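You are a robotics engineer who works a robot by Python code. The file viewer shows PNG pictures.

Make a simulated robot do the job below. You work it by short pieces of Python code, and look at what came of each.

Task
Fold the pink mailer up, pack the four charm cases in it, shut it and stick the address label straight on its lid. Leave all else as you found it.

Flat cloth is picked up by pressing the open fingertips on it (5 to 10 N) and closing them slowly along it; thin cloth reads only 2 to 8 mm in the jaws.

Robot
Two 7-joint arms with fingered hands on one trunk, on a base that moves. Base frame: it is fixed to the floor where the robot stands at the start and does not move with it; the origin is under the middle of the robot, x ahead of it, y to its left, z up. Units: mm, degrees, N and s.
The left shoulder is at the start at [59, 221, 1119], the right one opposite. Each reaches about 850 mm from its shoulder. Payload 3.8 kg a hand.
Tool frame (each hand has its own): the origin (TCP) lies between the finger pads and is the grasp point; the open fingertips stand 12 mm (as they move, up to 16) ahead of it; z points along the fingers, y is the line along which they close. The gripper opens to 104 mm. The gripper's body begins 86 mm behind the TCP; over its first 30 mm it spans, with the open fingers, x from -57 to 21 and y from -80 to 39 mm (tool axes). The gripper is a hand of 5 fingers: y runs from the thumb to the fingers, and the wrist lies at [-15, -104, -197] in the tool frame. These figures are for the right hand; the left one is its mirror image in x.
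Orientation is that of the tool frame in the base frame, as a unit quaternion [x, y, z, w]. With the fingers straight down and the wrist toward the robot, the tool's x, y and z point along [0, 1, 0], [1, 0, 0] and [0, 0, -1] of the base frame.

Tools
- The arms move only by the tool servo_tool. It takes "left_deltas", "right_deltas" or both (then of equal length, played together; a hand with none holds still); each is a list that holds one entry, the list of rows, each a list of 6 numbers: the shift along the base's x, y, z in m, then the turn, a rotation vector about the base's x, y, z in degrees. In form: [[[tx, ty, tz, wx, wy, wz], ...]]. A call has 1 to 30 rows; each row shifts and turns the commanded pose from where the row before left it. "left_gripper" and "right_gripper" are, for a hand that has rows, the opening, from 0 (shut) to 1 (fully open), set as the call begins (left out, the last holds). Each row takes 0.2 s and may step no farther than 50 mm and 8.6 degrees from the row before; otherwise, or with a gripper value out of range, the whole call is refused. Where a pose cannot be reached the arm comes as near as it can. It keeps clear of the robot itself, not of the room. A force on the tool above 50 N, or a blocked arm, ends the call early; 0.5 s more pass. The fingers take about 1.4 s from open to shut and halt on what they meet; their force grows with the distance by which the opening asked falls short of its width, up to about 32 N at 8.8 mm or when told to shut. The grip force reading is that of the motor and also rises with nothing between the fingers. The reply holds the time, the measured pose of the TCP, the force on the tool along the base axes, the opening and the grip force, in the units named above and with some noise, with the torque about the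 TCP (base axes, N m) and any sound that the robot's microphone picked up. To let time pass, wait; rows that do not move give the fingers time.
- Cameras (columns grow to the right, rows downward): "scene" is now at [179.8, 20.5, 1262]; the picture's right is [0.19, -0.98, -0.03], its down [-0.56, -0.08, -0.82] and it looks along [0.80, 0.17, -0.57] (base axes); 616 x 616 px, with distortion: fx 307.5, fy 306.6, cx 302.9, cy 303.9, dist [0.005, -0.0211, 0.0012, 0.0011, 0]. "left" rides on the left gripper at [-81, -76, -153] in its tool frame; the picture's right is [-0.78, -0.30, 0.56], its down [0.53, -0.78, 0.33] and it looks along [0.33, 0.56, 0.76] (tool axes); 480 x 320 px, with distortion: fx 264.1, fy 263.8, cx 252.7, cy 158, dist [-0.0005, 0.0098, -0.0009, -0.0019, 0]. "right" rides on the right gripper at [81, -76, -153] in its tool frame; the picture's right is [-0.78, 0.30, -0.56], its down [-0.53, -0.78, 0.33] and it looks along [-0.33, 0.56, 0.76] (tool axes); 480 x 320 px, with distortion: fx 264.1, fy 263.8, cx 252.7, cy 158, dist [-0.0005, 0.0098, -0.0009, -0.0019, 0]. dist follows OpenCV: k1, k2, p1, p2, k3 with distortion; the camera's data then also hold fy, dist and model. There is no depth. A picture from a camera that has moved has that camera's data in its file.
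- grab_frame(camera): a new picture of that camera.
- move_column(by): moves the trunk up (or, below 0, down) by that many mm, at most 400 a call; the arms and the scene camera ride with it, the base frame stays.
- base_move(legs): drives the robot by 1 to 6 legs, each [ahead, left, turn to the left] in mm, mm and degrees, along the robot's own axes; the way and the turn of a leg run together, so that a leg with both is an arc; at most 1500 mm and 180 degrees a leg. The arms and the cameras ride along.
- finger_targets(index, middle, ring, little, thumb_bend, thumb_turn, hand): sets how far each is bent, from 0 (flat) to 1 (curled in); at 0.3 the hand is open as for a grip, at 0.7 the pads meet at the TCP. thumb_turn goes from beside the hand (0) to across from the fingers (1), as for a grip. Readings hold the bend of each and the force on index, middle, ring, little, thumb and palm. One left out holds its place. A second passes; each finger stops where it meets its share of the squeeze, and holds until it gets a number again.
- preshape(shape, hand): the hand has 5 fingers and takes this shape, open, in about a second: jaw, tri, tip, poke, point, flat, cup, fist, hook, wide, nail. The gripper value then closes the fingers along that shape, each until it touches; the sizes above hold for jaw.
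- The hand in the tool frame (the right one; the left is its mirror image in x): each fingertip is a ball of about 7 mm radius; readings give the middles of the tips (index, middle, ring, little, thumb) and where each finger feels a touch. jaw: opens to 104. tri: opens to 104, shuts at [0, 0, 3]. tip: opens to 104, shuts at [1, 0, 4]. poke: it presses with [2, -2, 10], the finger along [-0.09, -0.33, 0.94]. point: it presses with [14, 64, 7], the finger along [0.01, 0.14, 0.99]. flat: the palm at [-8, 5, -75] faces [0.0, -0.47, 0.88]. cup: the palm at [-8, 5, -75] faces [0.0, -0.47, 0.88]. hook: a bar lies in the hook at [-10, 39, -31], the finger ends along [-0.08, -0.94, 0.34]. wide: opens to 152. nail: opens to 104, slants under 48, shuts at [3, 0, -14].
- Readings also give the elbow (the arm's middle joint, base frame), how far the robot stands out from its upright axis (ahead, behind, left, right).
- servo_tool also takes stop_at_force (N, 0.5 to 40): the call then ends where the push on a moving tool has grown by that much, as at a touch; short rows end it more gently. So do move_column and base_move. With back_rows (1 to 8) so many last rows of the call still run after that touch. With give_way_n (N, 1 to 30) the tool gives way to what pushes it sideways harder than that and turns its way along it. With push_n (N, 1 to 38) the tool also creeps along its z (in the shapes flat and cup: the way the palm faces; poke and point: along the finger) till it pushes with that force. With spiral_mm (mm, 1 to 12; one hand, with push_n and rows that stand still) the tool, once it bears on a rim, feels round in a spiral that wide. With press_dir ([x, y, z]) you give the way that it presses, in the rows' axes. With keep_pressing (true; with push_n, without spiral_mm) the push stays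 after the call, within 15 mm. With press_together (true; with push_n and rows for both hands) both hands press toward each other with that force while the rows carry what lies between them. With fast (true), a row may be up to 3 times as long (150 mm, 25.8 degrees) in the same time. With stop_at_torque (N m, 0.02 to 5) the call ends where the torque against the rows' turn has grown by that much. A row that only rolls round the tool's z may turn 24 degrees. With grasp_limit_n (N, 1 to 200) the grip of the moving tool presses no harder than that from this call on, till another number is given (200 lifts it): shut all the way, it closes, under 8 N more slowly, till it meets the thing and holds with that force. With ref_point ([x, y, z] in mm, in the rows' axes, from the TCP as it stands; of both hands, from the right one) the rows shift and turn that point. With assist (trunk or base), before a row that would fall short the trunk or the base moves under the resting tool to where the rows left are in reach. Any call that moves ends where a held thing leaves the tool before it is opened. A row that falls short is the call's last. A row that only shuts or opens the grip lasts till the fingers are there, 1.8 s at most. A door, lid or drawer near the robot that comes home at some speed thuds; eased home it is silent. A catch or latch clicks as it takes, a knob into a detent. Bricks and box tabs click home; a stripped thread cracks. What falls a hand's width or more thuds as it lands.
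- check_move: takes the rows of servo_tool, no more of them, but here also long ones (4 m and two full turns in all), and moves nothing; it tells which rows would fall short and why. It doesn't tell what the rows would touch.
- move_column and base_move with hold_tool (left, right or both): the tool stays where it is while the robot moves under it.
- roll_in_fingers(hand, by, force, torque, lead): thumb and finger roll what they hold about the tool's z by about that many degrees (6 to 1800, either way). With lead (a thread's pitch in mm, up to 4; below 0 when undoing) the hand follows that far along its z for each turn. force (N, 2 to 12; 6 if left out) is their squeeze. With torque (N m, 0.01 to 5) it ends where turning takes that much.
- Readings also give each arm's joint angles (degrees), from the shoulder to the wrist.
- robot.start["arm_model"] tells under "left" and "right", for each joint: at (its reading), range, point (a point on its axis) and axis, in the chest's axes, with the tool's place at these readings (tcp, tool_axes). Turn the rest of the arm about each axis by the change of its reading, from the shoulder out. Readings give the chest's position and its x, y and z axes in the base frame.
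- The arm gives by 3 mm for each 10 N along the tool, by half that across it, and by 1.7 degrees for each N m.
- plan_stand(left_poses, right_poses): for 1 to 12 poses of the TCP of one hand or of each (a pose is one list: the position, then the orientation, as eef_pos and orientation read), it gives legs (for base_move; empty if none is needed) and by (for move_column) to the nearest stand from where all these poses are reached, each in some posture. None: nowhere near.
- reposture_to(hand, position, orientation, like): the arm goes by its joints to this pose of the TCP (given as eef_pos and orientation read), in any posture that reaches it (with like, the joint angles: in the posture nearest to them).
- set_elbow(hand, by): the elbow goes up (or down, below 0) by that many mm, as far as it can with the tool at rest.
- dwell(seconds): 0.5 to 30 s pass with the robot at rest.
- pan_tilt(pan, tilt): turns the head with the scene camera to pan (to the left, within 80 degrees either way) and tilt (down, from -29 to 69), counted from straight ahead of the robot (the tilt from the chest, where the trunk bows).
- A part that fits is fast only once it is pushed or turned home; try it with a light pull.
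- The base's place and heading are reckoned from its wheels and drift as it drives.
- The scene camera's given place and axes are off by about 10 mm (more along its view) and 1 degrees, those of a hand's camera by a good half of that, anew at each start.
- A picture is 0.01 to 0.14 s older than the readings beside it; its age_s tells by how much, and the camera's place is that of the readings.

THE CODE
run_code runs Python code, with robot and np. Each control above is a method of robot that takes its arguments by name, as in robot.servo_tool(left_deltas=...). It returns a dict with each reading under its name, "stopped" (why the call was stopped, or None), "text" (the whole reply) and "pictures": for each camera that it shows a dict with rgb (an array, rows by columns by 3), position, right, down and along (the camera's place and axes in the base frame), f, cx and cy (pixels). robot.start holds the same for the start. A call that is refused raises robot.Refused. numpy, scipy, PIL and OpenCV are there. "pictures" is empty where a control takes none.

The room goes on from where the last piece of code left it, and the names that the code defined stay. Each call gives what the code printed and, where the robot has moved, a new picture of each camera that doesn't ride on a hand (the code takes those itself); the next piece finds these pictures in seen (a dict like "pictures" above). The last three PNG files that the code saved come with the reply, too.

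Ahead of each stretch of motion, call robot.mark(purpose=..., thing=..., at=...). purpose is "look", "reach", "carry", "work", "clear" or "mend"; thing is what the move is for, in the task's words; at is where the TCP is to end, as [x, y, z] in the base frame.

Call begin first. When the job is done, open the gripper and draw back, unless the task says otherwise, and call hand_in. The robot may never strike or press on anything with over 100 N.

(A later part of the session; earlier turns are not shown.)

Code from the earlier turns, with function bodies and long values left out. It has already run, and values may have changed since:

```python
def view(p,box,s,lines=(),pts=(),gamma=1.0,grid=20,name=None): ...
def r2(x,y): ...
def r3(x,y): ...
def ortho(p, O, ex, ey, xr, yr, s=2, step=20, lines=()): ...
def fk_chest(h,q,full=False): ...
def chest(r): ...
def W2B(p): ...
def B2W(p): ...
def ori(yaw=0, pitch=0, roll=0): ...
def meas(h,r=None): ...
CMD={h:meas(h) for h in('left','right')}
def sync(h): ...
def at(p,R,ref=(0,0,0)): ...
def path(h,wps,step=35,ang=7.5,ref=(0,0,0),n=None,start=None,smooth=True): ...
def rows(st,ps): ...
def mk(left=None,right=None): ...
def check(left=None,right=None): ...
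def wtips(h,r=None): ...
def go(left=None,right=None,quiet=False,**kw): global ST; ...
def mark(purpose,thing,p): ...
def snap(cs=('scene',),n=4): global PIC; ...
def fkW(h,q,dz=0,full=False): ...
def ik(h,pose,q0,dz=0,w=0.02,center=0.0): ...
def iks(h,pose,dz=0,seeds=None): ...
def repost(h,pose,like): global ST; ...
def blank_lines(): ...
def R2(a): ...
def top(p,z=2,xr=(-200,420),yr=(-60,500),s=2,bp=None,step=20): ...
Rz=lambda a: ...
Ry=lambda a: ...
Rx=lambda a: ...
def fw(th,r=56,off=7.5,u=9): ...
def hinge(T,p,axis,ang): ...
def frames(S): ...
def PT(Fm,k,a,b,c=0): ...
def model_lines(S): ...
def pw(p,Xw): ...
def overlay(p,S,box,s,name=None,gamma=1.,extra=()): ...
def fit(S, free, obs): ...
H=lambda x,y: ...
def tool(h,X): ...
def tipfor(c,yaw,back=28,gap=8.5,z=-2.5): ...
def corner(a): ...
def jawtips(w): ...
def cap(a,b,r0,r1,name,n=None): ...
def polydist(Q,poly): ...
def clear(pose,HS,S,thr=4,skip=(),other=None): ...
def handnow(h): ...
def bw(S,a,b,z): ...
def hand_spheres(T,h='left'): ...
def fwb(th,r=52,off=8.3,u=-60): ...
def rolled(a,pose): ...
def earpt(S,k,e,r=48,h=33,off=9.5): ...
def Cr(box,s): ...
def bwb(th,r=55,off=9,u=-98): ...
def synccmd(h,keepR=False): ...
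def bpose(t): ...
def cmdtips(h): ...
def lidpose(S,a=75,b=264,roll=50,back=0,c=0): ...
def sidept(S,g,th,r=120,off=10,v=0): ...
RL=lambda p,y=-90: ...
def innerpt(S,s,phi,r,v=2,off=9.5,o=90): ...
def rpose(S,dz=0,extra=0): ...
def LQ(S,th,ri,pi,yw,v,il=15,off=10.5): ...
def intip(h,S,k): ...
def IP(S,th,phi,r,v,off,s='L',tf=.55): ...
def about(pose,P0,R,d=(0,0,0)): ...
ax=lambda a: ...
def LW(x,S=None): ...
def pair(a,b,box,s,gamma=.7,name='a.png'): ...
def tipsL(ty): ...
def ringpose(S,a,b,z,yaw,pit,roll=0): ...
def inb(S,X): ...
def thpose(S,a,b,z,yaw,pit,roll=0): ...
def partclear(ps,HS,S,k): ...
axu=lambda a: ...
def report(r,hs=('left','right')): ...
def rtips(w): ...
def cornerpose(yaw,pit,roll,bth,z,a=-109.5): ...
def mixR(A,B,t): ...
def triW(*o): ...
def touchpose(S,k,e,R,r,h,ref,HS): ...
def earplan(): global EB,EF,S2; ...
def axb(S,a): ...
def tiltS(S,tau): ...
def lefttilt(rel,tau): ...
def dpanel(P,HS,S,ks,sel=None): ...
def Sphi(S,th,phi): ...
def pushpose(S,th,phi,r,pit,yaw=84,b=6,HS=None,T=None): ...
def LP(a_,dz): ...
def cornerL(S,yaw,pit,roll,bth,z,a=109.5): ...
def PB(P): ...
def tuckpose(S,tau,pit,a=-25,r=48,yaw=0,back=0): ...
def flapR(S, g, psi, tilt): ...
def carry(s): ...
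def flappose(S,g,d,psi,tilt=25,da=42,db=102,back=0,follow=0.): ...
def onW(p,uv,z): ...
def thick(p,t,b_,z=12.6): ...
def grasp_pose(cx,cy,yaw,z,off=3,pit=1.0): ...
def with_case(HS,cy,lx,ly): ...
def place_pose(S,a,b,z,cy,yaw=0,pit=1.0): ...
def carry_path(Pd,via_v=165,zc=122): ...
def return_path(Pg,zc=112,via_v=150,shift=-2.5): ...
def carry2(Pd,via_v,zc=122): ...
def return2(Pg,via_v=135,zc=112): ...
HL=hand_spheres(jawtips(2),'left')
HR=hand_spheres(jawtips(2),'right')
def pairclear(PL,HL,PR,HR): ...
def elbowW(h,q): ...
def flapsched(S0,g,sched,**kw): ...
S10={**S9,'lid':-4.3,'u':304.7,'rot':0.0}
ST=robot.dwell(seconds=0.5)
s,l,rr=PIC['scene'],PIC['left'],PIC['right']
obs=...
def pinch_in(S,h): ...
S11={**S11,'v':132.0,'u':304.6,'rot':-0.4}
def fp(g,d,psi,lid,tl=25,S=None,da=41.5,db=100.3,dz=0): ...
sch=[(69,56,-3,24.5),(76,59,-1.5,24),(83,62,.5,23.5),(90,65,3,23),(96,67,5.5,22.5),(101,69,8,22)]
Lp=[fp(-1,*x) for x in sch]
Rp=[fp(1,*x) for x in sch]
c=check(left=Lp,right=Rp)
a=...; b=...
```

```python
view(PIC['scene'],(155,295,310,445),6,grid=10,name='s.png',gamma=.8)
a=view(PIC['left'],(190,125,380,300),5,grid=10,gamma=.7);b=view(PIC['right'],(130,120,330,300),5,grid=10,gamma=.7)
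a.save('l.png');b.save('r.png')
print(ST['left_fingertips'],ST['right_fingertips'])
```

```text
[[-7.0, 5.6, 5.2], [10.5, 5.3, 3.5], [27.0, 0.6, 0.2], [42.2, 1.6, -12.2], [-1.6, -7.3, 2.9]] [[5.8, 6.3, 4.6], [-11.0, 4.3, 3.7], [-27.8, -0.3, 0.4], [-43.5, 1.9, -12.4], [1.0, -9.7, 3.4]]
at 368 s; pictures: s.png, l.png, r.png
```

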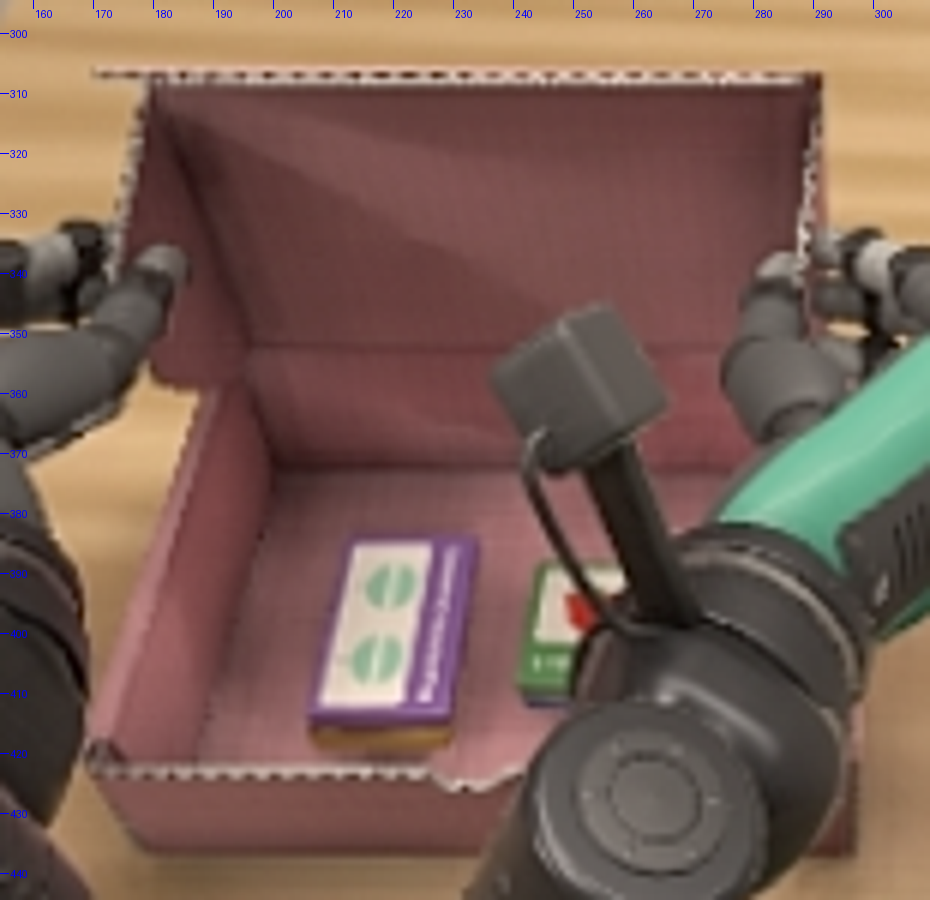

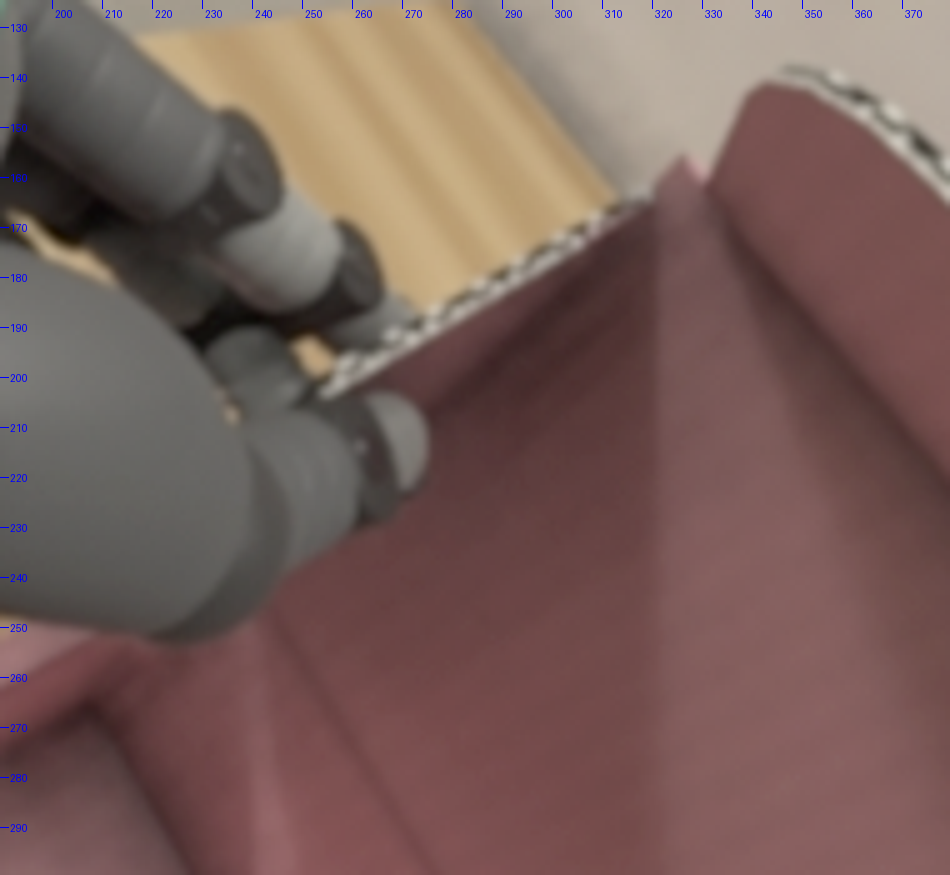

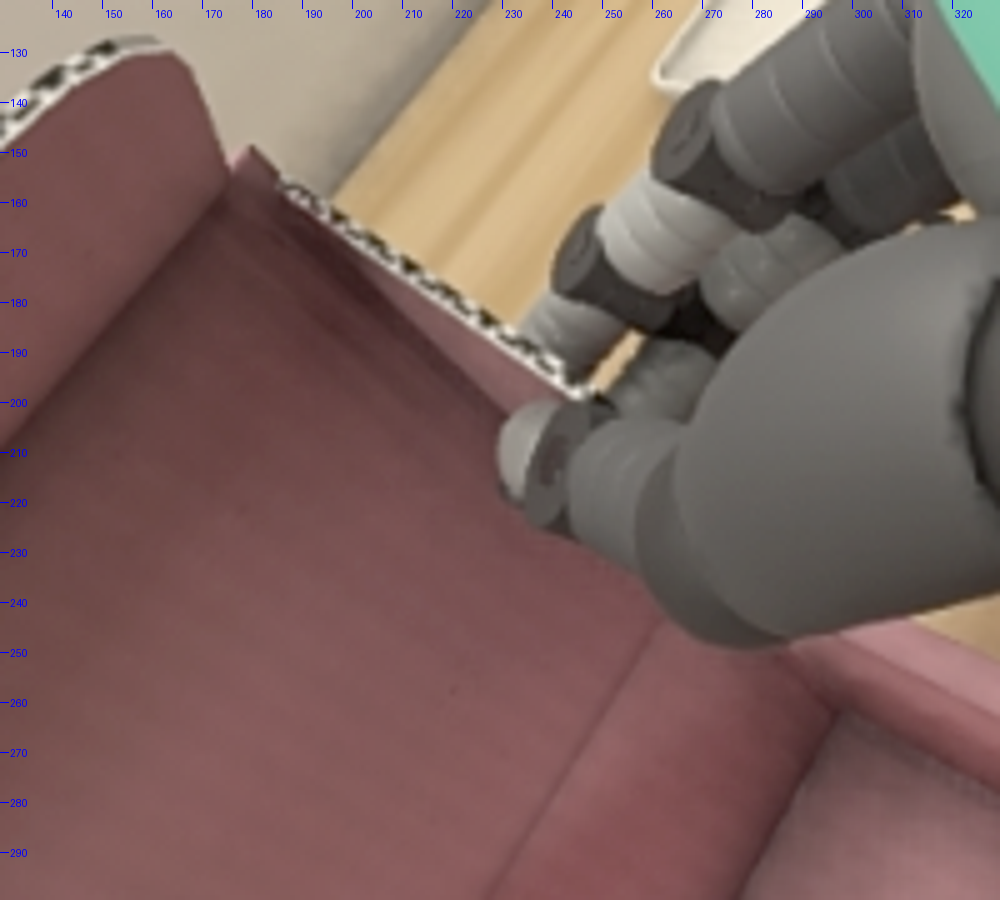

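```python
s,l,rr=PIC['scene'],PIC['left'],PIC['right']
obs=[(s,'F',-112.5,-142.5,169,422.8),(s,'F',0,-131.5,231.5,425.5),(s,'floor',-112.5,-73,178.3,436),(s,'floor',112.5,-73,296,437),
 (s,'floor',-108,73,200,372.3),(s,'lid',-104,141.5,196,352),(l,'floor',-108,73,208,265),(rr,'floor',108,73,297,261.5),
 (l,'lid',-104,285,326,156),(rr,'lid',104,285,179.8,149),(s,'lid',104,285,291,307),
 (l,'dL',-163,258,254,202.5),(rr,'dR',163,258,247,198.5),(s,'dL',-163,258,173.3,340.5),(s,'dR',163,258,288.3,341),
 (l,'tuck',-85,349,351,139.5),(rr,'tuck',85,349,152,128.5)]
S12=fit({**S11,'dL':90,'dR':90,'lid':8},['u','v','rot','lid','dL','dR','F','tuck'],obs)
S12b=fit({**S11,'dL':90,'dR':90,'lid':8},['u','v','rot','lid','dL','dR','F','z','B','tuck'],obs)
print(pinch_in(S12,'left'),pinch_in(S12,'right'))
for S in(S12,S12b):
  Fm=frames(S);print([ (np.array(o[4:])-pw(o[0],PT(Fm,*o[1:4]))[0]).round(1).tolist() for o in obs])
```

```text
rms 4.59 {'u': 306.2, 'v': 127.3, 'rot': -0.1, 'lid': 5.4, 'dL': 90.7, 'dR': 93.2, 'F': 83.0, 'tuck': 48.1}
rms 3.69 {'u': 306.4, 'v': 121.5, 'rot': -0.1, 'lid': -4.0, 'dL': 94.6, 'dR': 96.8, 'F': 83.9, 'z': 12.1, 'B': 95.2, 'tuck': 54.8}
(np.float64(40.2), np.float64(99.0), np.float64(-0.1), array([ 0. , -0.9,  3.6])) (np.float64(41.7), np.float64(100.1), np.float64(1.2), array([ 0. , -2.2,  3.8]))
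[[-0.1, -0.2], [-1.4, 0.0], [-2.3, 0.9], [0.9, 1.3], [-0.7, 0.1], [-0.2, -0.5], [2.8, 0.9], [-2.1, 0.0], [0.4, -2.2], [-0.1, -5.0], [-0.0, -0.1], [0.9, -0.8], [-1.6, -1.3], [0.4, -0.3], [-0.2, -0.5], [-12.3, -13.1], [8.6, -16.1]]
[[2.7, 0.4], [-0.0, 0.5], [0.2, 0.7], [1.0, 1.0], [1.0, 1.0], [3.0, -3.1], [2.5, 2.5], [-1.8, 2.0], [-2.3, 5.3], [2.2, 3.4], [0.2, -0.8], [1.9, -2.6], [-2.6, -1.2], [2.7, -2.1], [2.3, -2.2], [-9.6, -9.6], [5.3, -10.5]]
at 368 s; pictures: none, as the robot has not moved
```

```python
S12=fit({**S11,'dL':90,'dR':90,'lid':8},['u','v','rot','lid','dL','dR','F'],obs[:-2])
S12b=fit({**S11,'dL':90,'dR':90,'lid':8},['u','v','rot','lid','dL','dR','F','z','B'],obs[:-2])
print(pinch_in(S12,'left'),pinch_in(S12,'right'))
Fm=frames(S12);print([ (np.array(o[4:])-pw(o[0],PT(Fm,*o[1:4]))[0]).round(1).tolist() for o in obs[:-2]])
a=overlay(PIC['left'],S12,(0,0,480,320),2,gamma=.7);b=overlay(PIC['right'],S12,(0,0,480,320),2,gamma=.7)
a.save('l.png');b.save('r.png')
```

```text
rms 1.29 {'u': 306.4, 'v': 127.9, 'rot': -0.1, 'lid': 5.1, 'dL': 90.3, 'dR': 93.3, 'F': 82.4}
rms 1.0 {'u': 306.8, 'v': 125.8, 'rot': -0.1, 'lid': 4.3, 'dL': 91.2, 'dR': 94.5, 'F': 82.8, 'z': 4.0, 'B': 87.7}
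(np.float64(41.5), np.float64(98.8), np.float64(-0.1), array([ 0. , -0.9,  3.6])) (np.float64(42.7), np.float64(99.9), np.float64(1.4), array([ 0. , -2.2,  3.8]))
[[-0.2, -0.2], [-1.5, 0.0], [-2.4, 1.3], [0.9, 1.5], [-0.9, 0.3], [-0.4, -0.2], [2.1, 1.0], [-1.9, 0.4], [-0.8, -2.2], [0.4, -4.4], [-0.2, 0.4], [-0.7, 0.3], [-0.3, -0.4], [0.3, 0.4], [-0.3, 0.1]]
at 368 s; pictures: l.png, r.png
```

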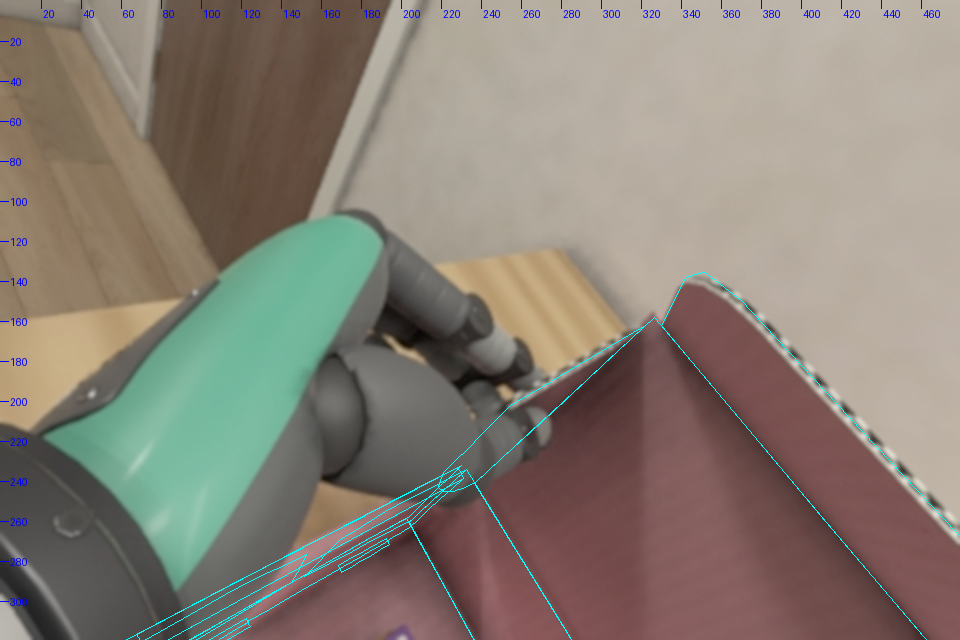

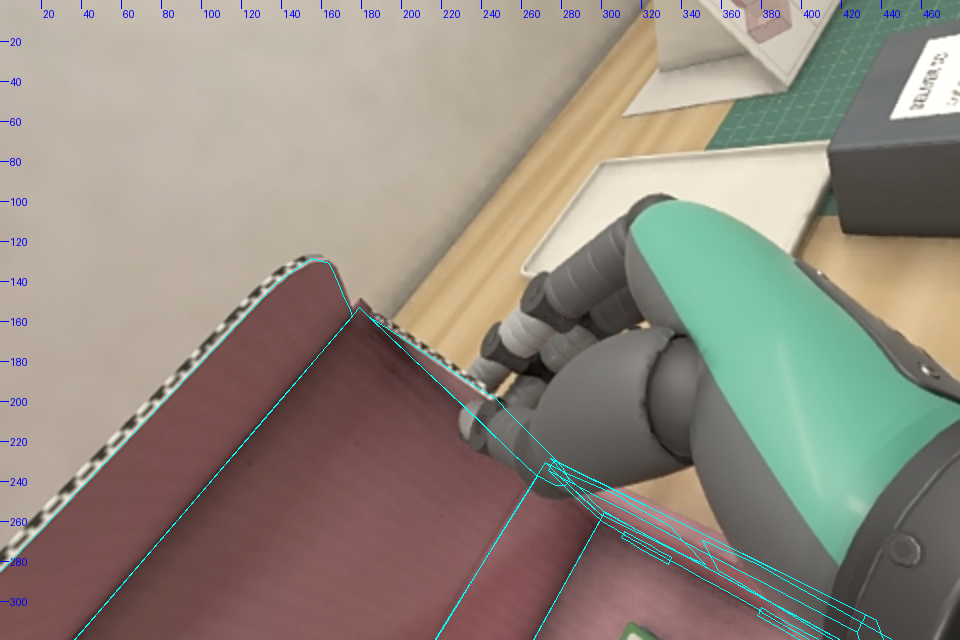

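```python
H0=PT(frames(S12),'lid',0,141.5)
def tiltpath(h,angs,tl0,tl1,psi0,psi1,inw=2.0):
    g=1 if h=='right' else -1;p,R=CMD[h];c=p+R@[0,-2.3,3];out=[]
    for a_ in angs:
        t=a_/angs[-1];X=H0+Rx(a_)@(c-H0)+[-g*inw*min(1,a_/12)+.5,0,0]
        Rn=flapR(S12,g,psi0+(psi1-psi0)*t,tl0+(tl1-tl0)*t);out.append((X-Rn@[0,-2.3,3],Rn))
    return out
angs=[3,7,11.5,16,20.5,25,29,33,36.5,39]
Lp=tiltpath('left',angs,22,12,69,69);Rp=tiltpath('right',angs,22,12,69,69)
print(Lp[-1][0],Rp[-1][0],pairclear(Lp[-1],HL,Rp[-1],HR))
Sx={**S12,'lid':44,'dL':94,'dR':94}
print(clear(Lp[-1],handnow('left'),Sx,thr=14,skip=('dL',)),clear(Rp[-1],handnow('right'),Sx,thr=14,skip=('dR',)))
c=check(left=Lp,right=Rp)
if 'every row' in c['text']:
    mark('work','lid of the pink mailer',Rp[-1][0])
    r=go(left=Lp,right=Rp,right_gripper=0,left_gripper=0,grasp_limit_n=11)
    print(ST['left_torque'],ST['right_torque'])
    snap(('scene','left','right'),4)
    a=overlay(PIC['left'],Sx,(0,0,480,320),2,gamma=.7);b=overlay(PIC['right'],Sx,(0,0,480,320),2,gamma=.7)
    a.save('l.png');b.save('r.png');overlay(PIC['scene'],Sx,(130,280,350,470),4,name='s.png')
```

```text
[208.01751422 108.29669402 118.19185056] [402.57335399 107.23765114 117.34759278] (52.7, 'wrist', 'wrist')
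{'eFL': ('littletip', 0.9), 'oL': ('littletip', 1.5), 'tL': ('littletip', 0.2), 'iL': ('littletip', 0.2)} {'eFR': ('littletip', -0.8), 'oR': ('littletip', 0.1), 'tR': ('littletip', -1.1), 'iR': ('littletip', -1.1)}
CHECK every row is in reach
left fingertips at the last pose, as now bent (base frame): [[561.0, 399.0, 975.0], [555.0, 399.0, 957.0], [548.0, 398.0, 942.0], [534.0, 401.0, 930.0], [555.0, 386.0, 969.0]]
right fingertips at the last pose, as now bent (base frame): [[585.0, 199.0, 972.0], [581.0, 199.0, 956.0], [573.0, 200.0, 941.0], [560.0, 192.0, 928.0], [577.0, 211.0, 968.0]]
t 370.4 stopped: None
  > left_touch: [[-7.3, 2.6, 7.8], [9.6, -0.3, 6.3], -, -, [-0.2, -11.5, -18.4]]
  > right_touch: [[7.0, 4.3, 6.1], [-8.2, 2.6, 10.0], -, -, [-0.9, -6.1, -4.3]]
  > left joints allow a turn about the tool's z of: [0.0, -140.0]
  > right joints allow a turn about the tool's z of: [0.0, -230.0]
left W [203.2 105.  121.3] err [-4.9 -3.3  3.1] [0.6 0.3 1.1] F [-7.6 -1.8  1.3] w 0.3 ff [16.6, 2.3, 0.1, 0.0, 13.6, 0.1] q [-34   3  -6 116 -88 -25 174]
right W [405.8 106.  120.4] err [ 3.2 -1.3  3.1] [ 0.7  0.4 -1.2] F [ 5.5 -2.5  6. ] w 1.4 ff [11.0, 4.1, 0.1, 0.0, 10.6, 0.1] q [ -7   2 -53  93 -86 -70 173]
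[0.01, -0.28, 0.32] [0.05, -0.14, -0.2]
at 371 s; pictures: scene, l.png, r.png, s.png
```

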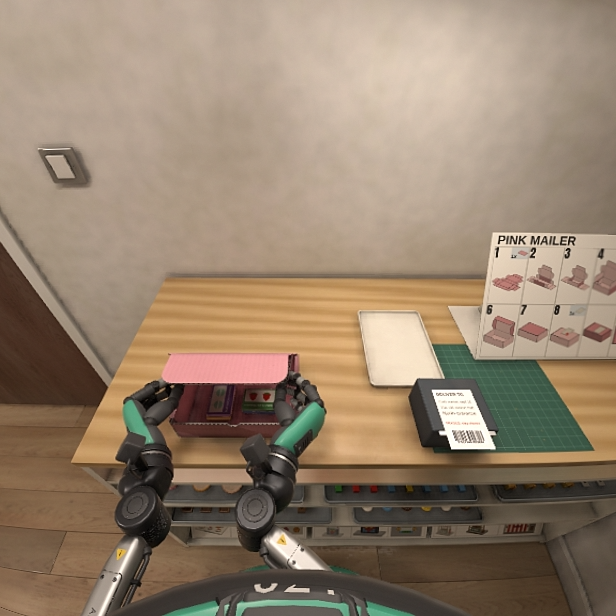

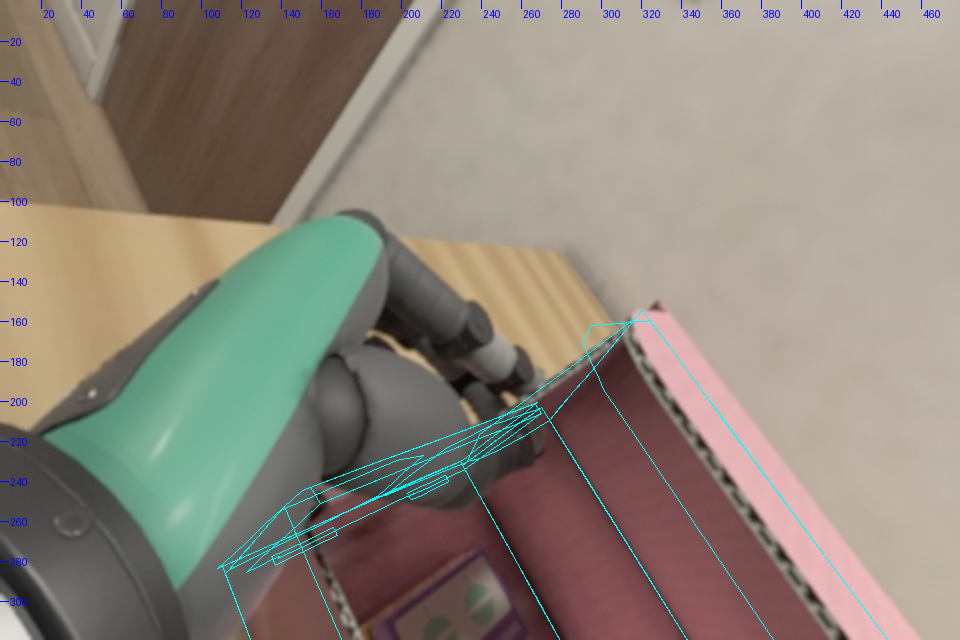

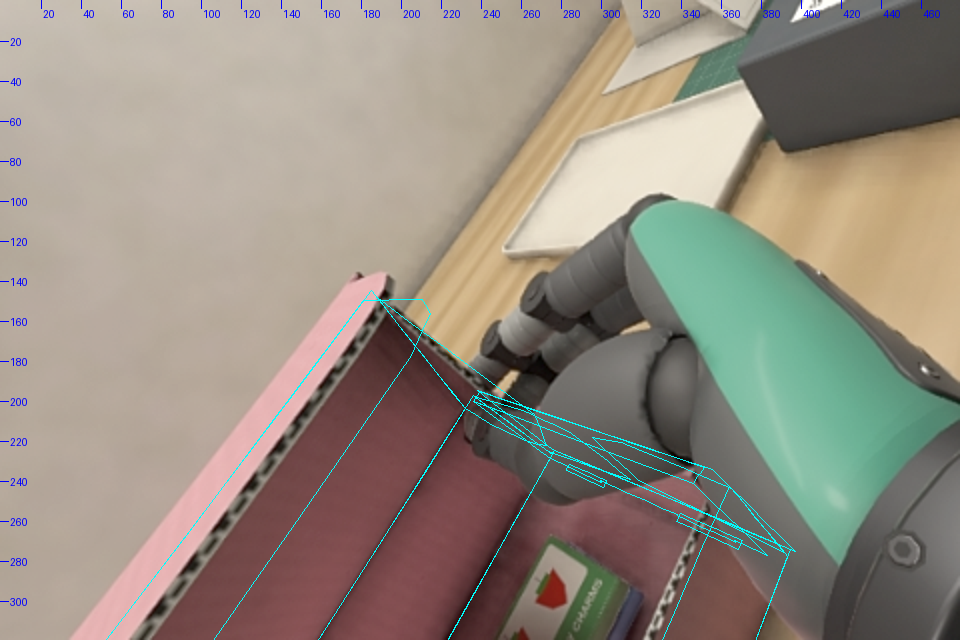

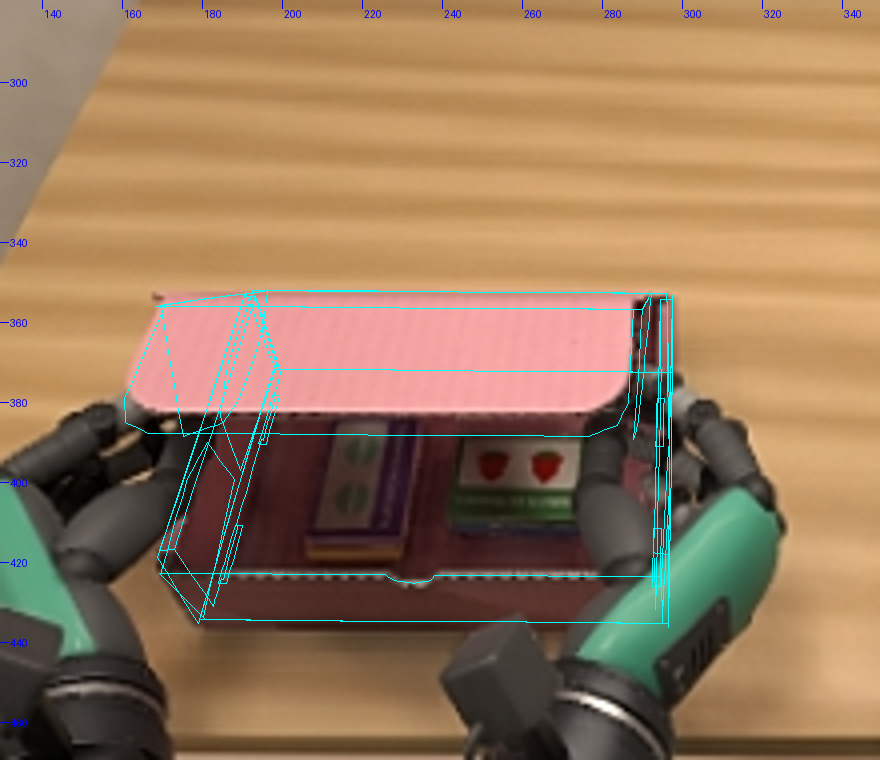

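```python
view(PIC['scene'],(150,340,315,445),6,grid=10,name='s.png',gamma=.8)
a=view(PIC['left'],(130,140,350,320),5,grid=10,gamma=.6);b=view(PIC['right'],(160,125,380,320),5,grid=10,gamma=.6)
a.save('l.png');b.save('r.png')
print(ST['left_fingertips'],ST['right_fingertips']);print(ST['left_elbow'],ST['right_elbow'],ST['chest position'])
```

```text
[[-7.0, 5.6, 5.2], [11.1, 5.3, 4.7], [27.0, 0.6, 0.2], [42.2, 1.6, -12.2], [2.0, -9.9, 2.9]] [[6.1, 7.6, 3.9], [-11.4, 5.1, 3.8], [-26.5, -1.8, -0.2], [-43.5, 1.9, -12.4], [-0.9, -8.7, 1.8]]
[18.5, 342.8, 1072.3] [194.9, -81.2, 1038.3] [147.3, 122.9, 1332.2]
at 371 s; pictures: s.png, l.png, r.png
```

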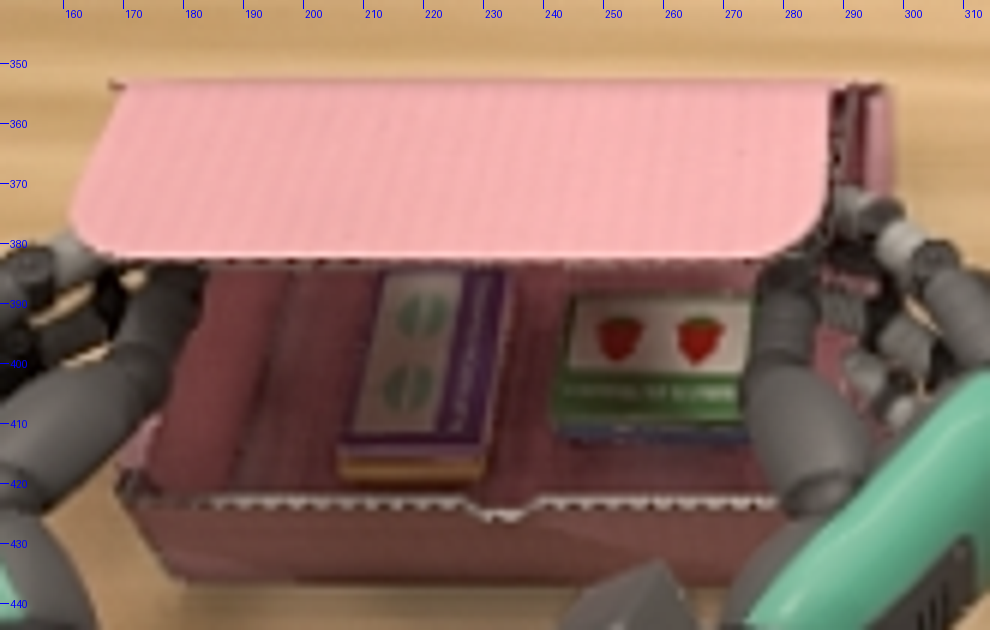

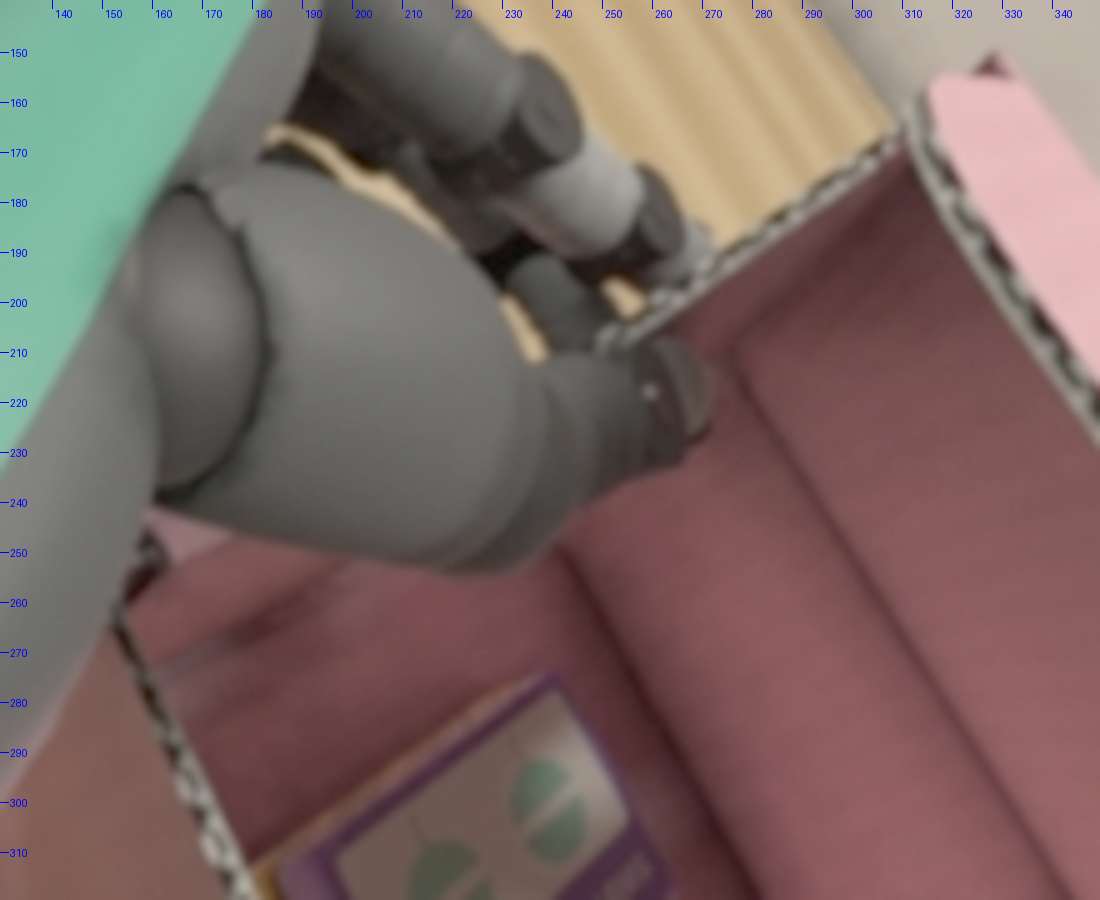

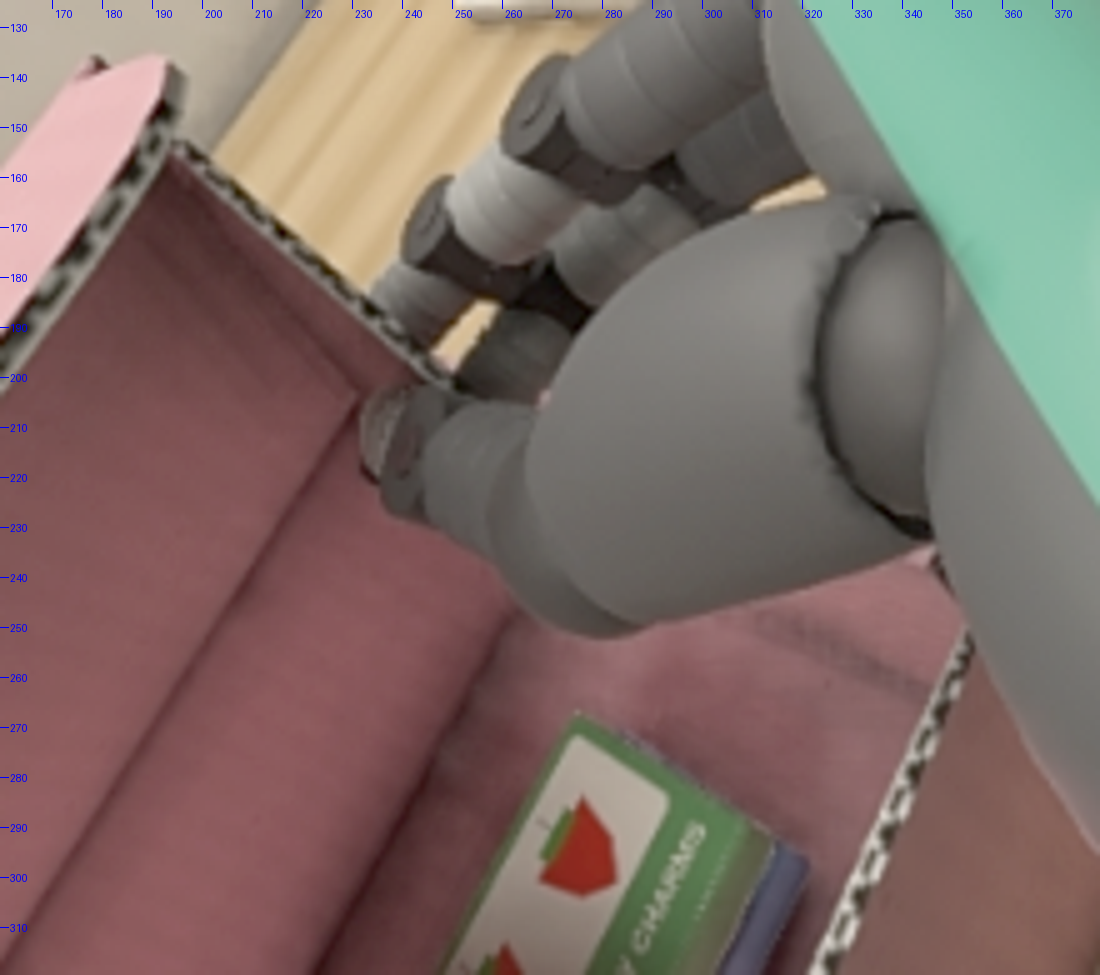

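```python
s,l,rr=PIC['scene'],PIC['left'],PIC['right']
obs=[(s,'F',0,-131.5,233.5,425.3),(s,'floor',-112.5,-73,179.5,435.8),(s,'lid',-104,285,168.5,353.7),(s,'lid',104,285,290,354),
 (l,'lid',-104,285,328.5,151),(rr,'lid',104,285,179,137),(l,'dL',-163,258,249.5,209),(rr,'dR',163,258,250.5,201),
 (l,'lid',-104,141.5,277,210),(rr,'lid',104,141.5,231,204),(l,'F',-112.5,-142.5,152,263),(s,'tuck',-85,349,171,382.5),(s,'tuck',85,349,275.5,383),(s,'B',112.5,141.5,295.5,353.8)]
S13=fit({**S12,'lid':41},['u','v','rot','lid','dL','dR','F','tuck'],obs)
S13b=fit({**S12,'lid':41},['u','v','rot','lid','dL','dR','F','tuck','z','B'],obs)
Fm=frames(S13);print([ (np.array(o[4:])-pw(o[0],PT(Fm,*o[1:4]))[0]).round(1).tolist() for o in obs])
print(pinch_in(S13,'left'),pinch_in(S13,'right'))
for k,g in(('dL',-1),('dR',1)):print([inb(S13,PT(Fm,k,g*a_,b_)).round(1).tolist() for a_,b_ in((125,152),(145,174),(156,190),(164,210),(163,258))])
print(inb(S13,PT(Fm,'lid',0,285)),inb(S13,PT(Fm,'tuck',0,349)))
a=overlay(PIC['left'],S13,(0,0,480,320),2,gamma=.7);b=overlay(PIC['right'],S13,(0,0,480,320),2,gamma=.7)
a.save('l.png');b.save('r.png');overlay(PIC['scene'],S13,(130,330,350,470),4,name='s.png')
```

```text
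rms 2.36 {'u': 308.9, 'v': 128.8, 'rot': 1.1, 'lid': 40.9, 'dL': 90.4, 'dR': 99.6, 'F': 85.8, 'tuck': 50.0}
rms 2.34 {'u': 309.0, 'v': 126.0, 'rot': 1.0, 'lid': 44.0, 'dL': 90.3, 'dR': 99.5, 'F': 87.9, 'tuck': 50.1, 'z': 0.2, 'B': 83.5}
[[-2.2, 2.4], [-3.2, 0.6], [-1.5, 1.7], [-1.7, 3.1], [-3.4, -2.2], [2.1, 0.3], [2.6, -1.6], [-1.8, -1.5], [2.9, -0.6], [-0.3, 1.3], [3.5, 5.9], [1.3, -1.0], [-3.8, 0.7], [-1.1, 2.1]]
(np.float64(45.8), np.float64(98.6), np.float64(1.0), array([ 0. , -2.2,  3.9])) (np.float64(49.7), np.float64(100.2), np.float64(1.3), array([ 0. , -1.2,  2.8]))
[[[-103.8, 54.1, 64.0]], [[-103.7, 24.9, 69.3]], [[-103.6, 6.4, 75.4]], [[-103.6, -12.1, 86.4]], [[-103.6, -40.4, 125.2]]]
[[[100.5, 54.4, 64.1]], [[97.2, 25.3, 69.7]], [[95.4, 7.0, 75.8]], [[94.0, -11.4, 86.9]], [[94.2, -39.8, 125.7]]]
[[ 8.32028067e-15 -9.91135187e+00  1.82420594e+02]] [[-2.84883131e-14 -7.38415186e+01  1.85409538e+02]]
at 371 s; pictures: l.png, r.png, s.png
```

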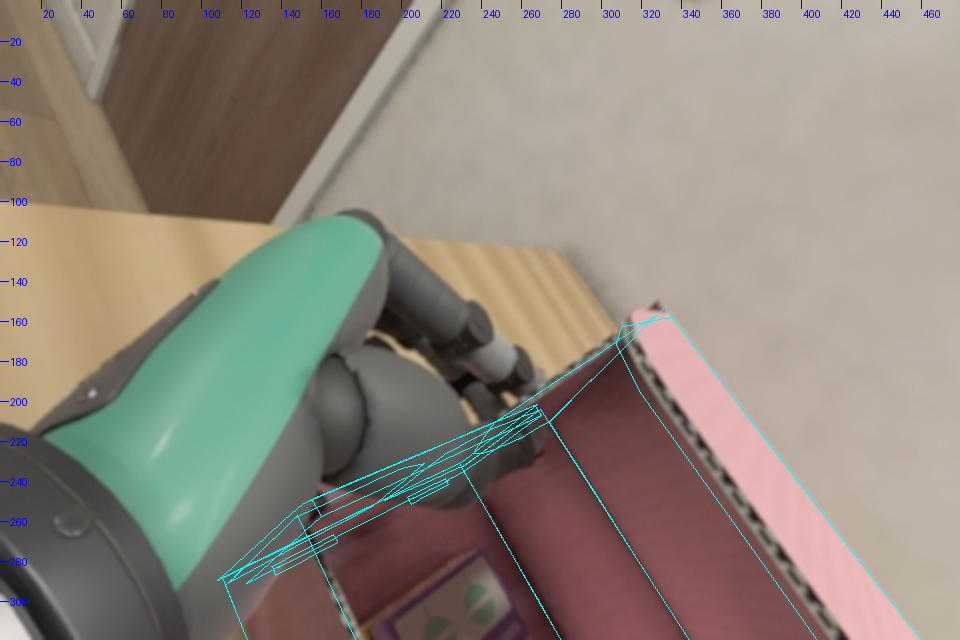

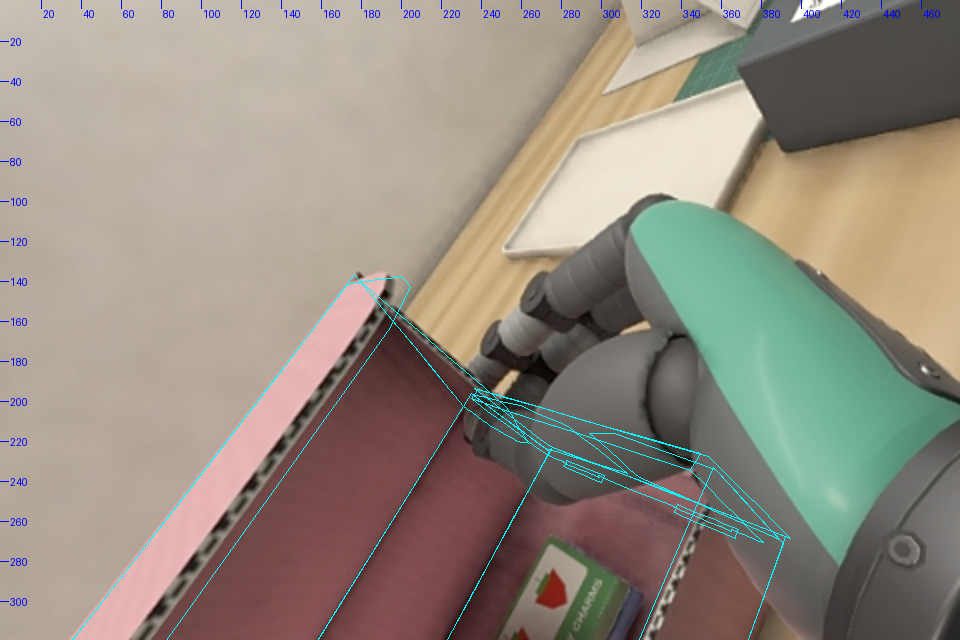

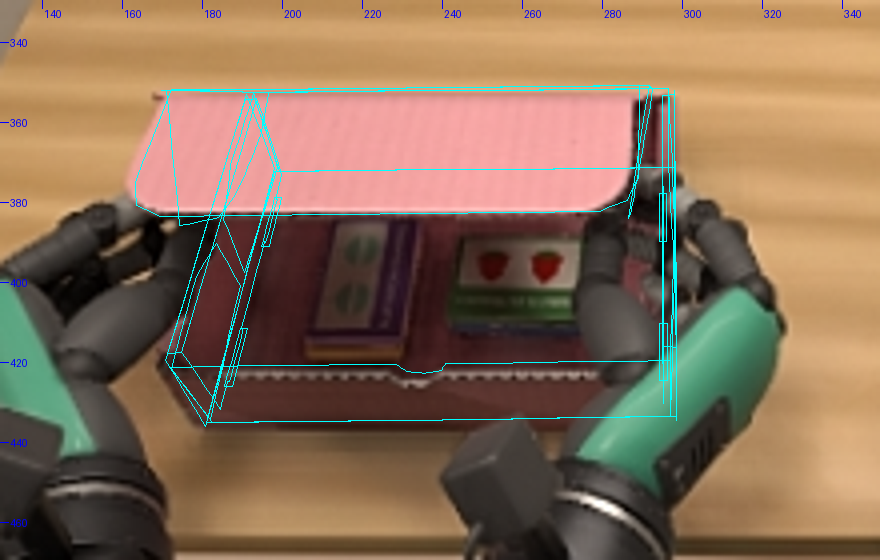

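```python
S13={**S12,'lid':41.5,'dL':90,'dR':93,'tuck':46,'F':83.5}
overlay(PIC['scene'],S13,(130,330,350,470),4,name='s.png')
pl,Rl=CMD['left'];cL=pl+Rl@[0,-2.3,3];pr,Rr=CMD['right'];cR=pr+Rr@[0,-2.3,3]
def hp(g,c,psi,tl): R=flapR(S13,g,psi,tl);return (c-R@np.array([0,-2.3,3]),R)
for psi,tl in((82,12),(82,20),(82,28),(86,20)):
    Lp=[hp(-1,cL+[-2,0,0],69+(psi-69)/3,12+(tl-12)/3),hp(-1,cL+[-5,-1,.5],69+(psi-69)*2/3,12+(tl-12)*2/3),hp(-1,cL+[-7,-2,1],psi,tl)]
    Rp=[hp(1,cR+[2,0,1],65,14),hp(1,cR+[5,-2,2],60,17),hp(1,cR+[8,-12,5],55,20)]
    print(psi,tl,[pairclear(a,HL,b,HR)[0] for a,b in zip(Lp,Rp)],clear(Lp[-1],handnow('left'),S13,thr=10,skip=('dL',)));check(left=Lp,right=Rp)
```

```text
82 12 [55.3, 64.2, 73.3] {'eFL': ('littletip', 2.5), 'oL': ('littletip', 2.4), 'tL': ('littletip', 1.0), 'iL': ('littletip', 1.0)}
CHECK every row is in reach
left fingertips at the last pose, as now bent (base frame): [[556.0, 407.0, 975.0], [552.0, 406.0, 958.0], [544.0, 402.0, 943.0], [529.0, 402.0, 931.0], [552.0, 391.0, 967.0]]
right fingertips at the last pose, as now bent (base frame): [[578.0, 192.0, 978.0], [571.0, 189.0, 961.0], [560.0, 188.0, 947.0], [550.0, 174.0, 936.0], [563.0, 200.0, 972.0]]
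82 20 [54.8, 62.6, 70.3] {'eFL': ('littletip', 6.0), 'oL': ('littletip', 6.3), 'tL': ('littletip', 4.7), 'iL': ('littletip', 4.7)}
CHECK every row is in reach
left fingertips at the last pose, as now bent (base frame): [[557.0, 407.0, 974.0], [550.0, 406.0, 958.0], [541.0, 402.0, 944.0], [525.0, 402.0, 934.0], [552.0, 391.0, 967.0]]
right fingertips at the last pose, as now bent (base frame): [[578.0, 192.0, 978.0], [571.0, 189.0, 961.0], [560.0, 188.0, 947.0], [550.0, 174.0, 936.0], [563.0, 200.0, 972.0]]
82 28 [54.7, 63.0, 72.2] {'tL': ('littletip', 9.1), 'iL': ('littletip', 9.1)}
CHECK every row is in reach
left fingertips at the last pose, as now bent (base frame): [[558.0, 407.0, 974.0], [549.0, 406.0, 959.0], [538.0, 402.0, 946.0], [520.0, 402.0, 939.0], [552.0, 391.0, 967.0]]
right fingertips at the last pose, as now bent (base frame): [[578.0, 192.0, 978.0], [571.0, 189.0, 961.0], [560.0, 188.0, 947.0], [550.0, 174.0, 936.0], [563.0, 200.0, 972.0]]
86 20 [49.8, 53.0, 57.3] {'eFL': ('littletip', 6.6), 'oL': ('littletip', 7.0), 'tL': ('littletip', 4.7), 'iL': ('littletip', 4.7)}
CHECK every row is in reach
left fingertips at the last pose, as now bent (base frame): [[557.0, 407.0, 974.0], [550.0, 406.0, 958.0], [541.0, 401.0, 944.0], [524.0, 400.0, 934.0], [553.0, 391.0, 967.0]]
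right fingertips at the last pose, as now bent (base frame): [[578.0, 192.0, 978.0], [571.0, 189.0, 961.0], [560.0, 188.0, 947.0], [550.0, 174.0, 936.0], [563.0, 200.0, 972.0]]
at 371 s; pictures: scene, s.png
```

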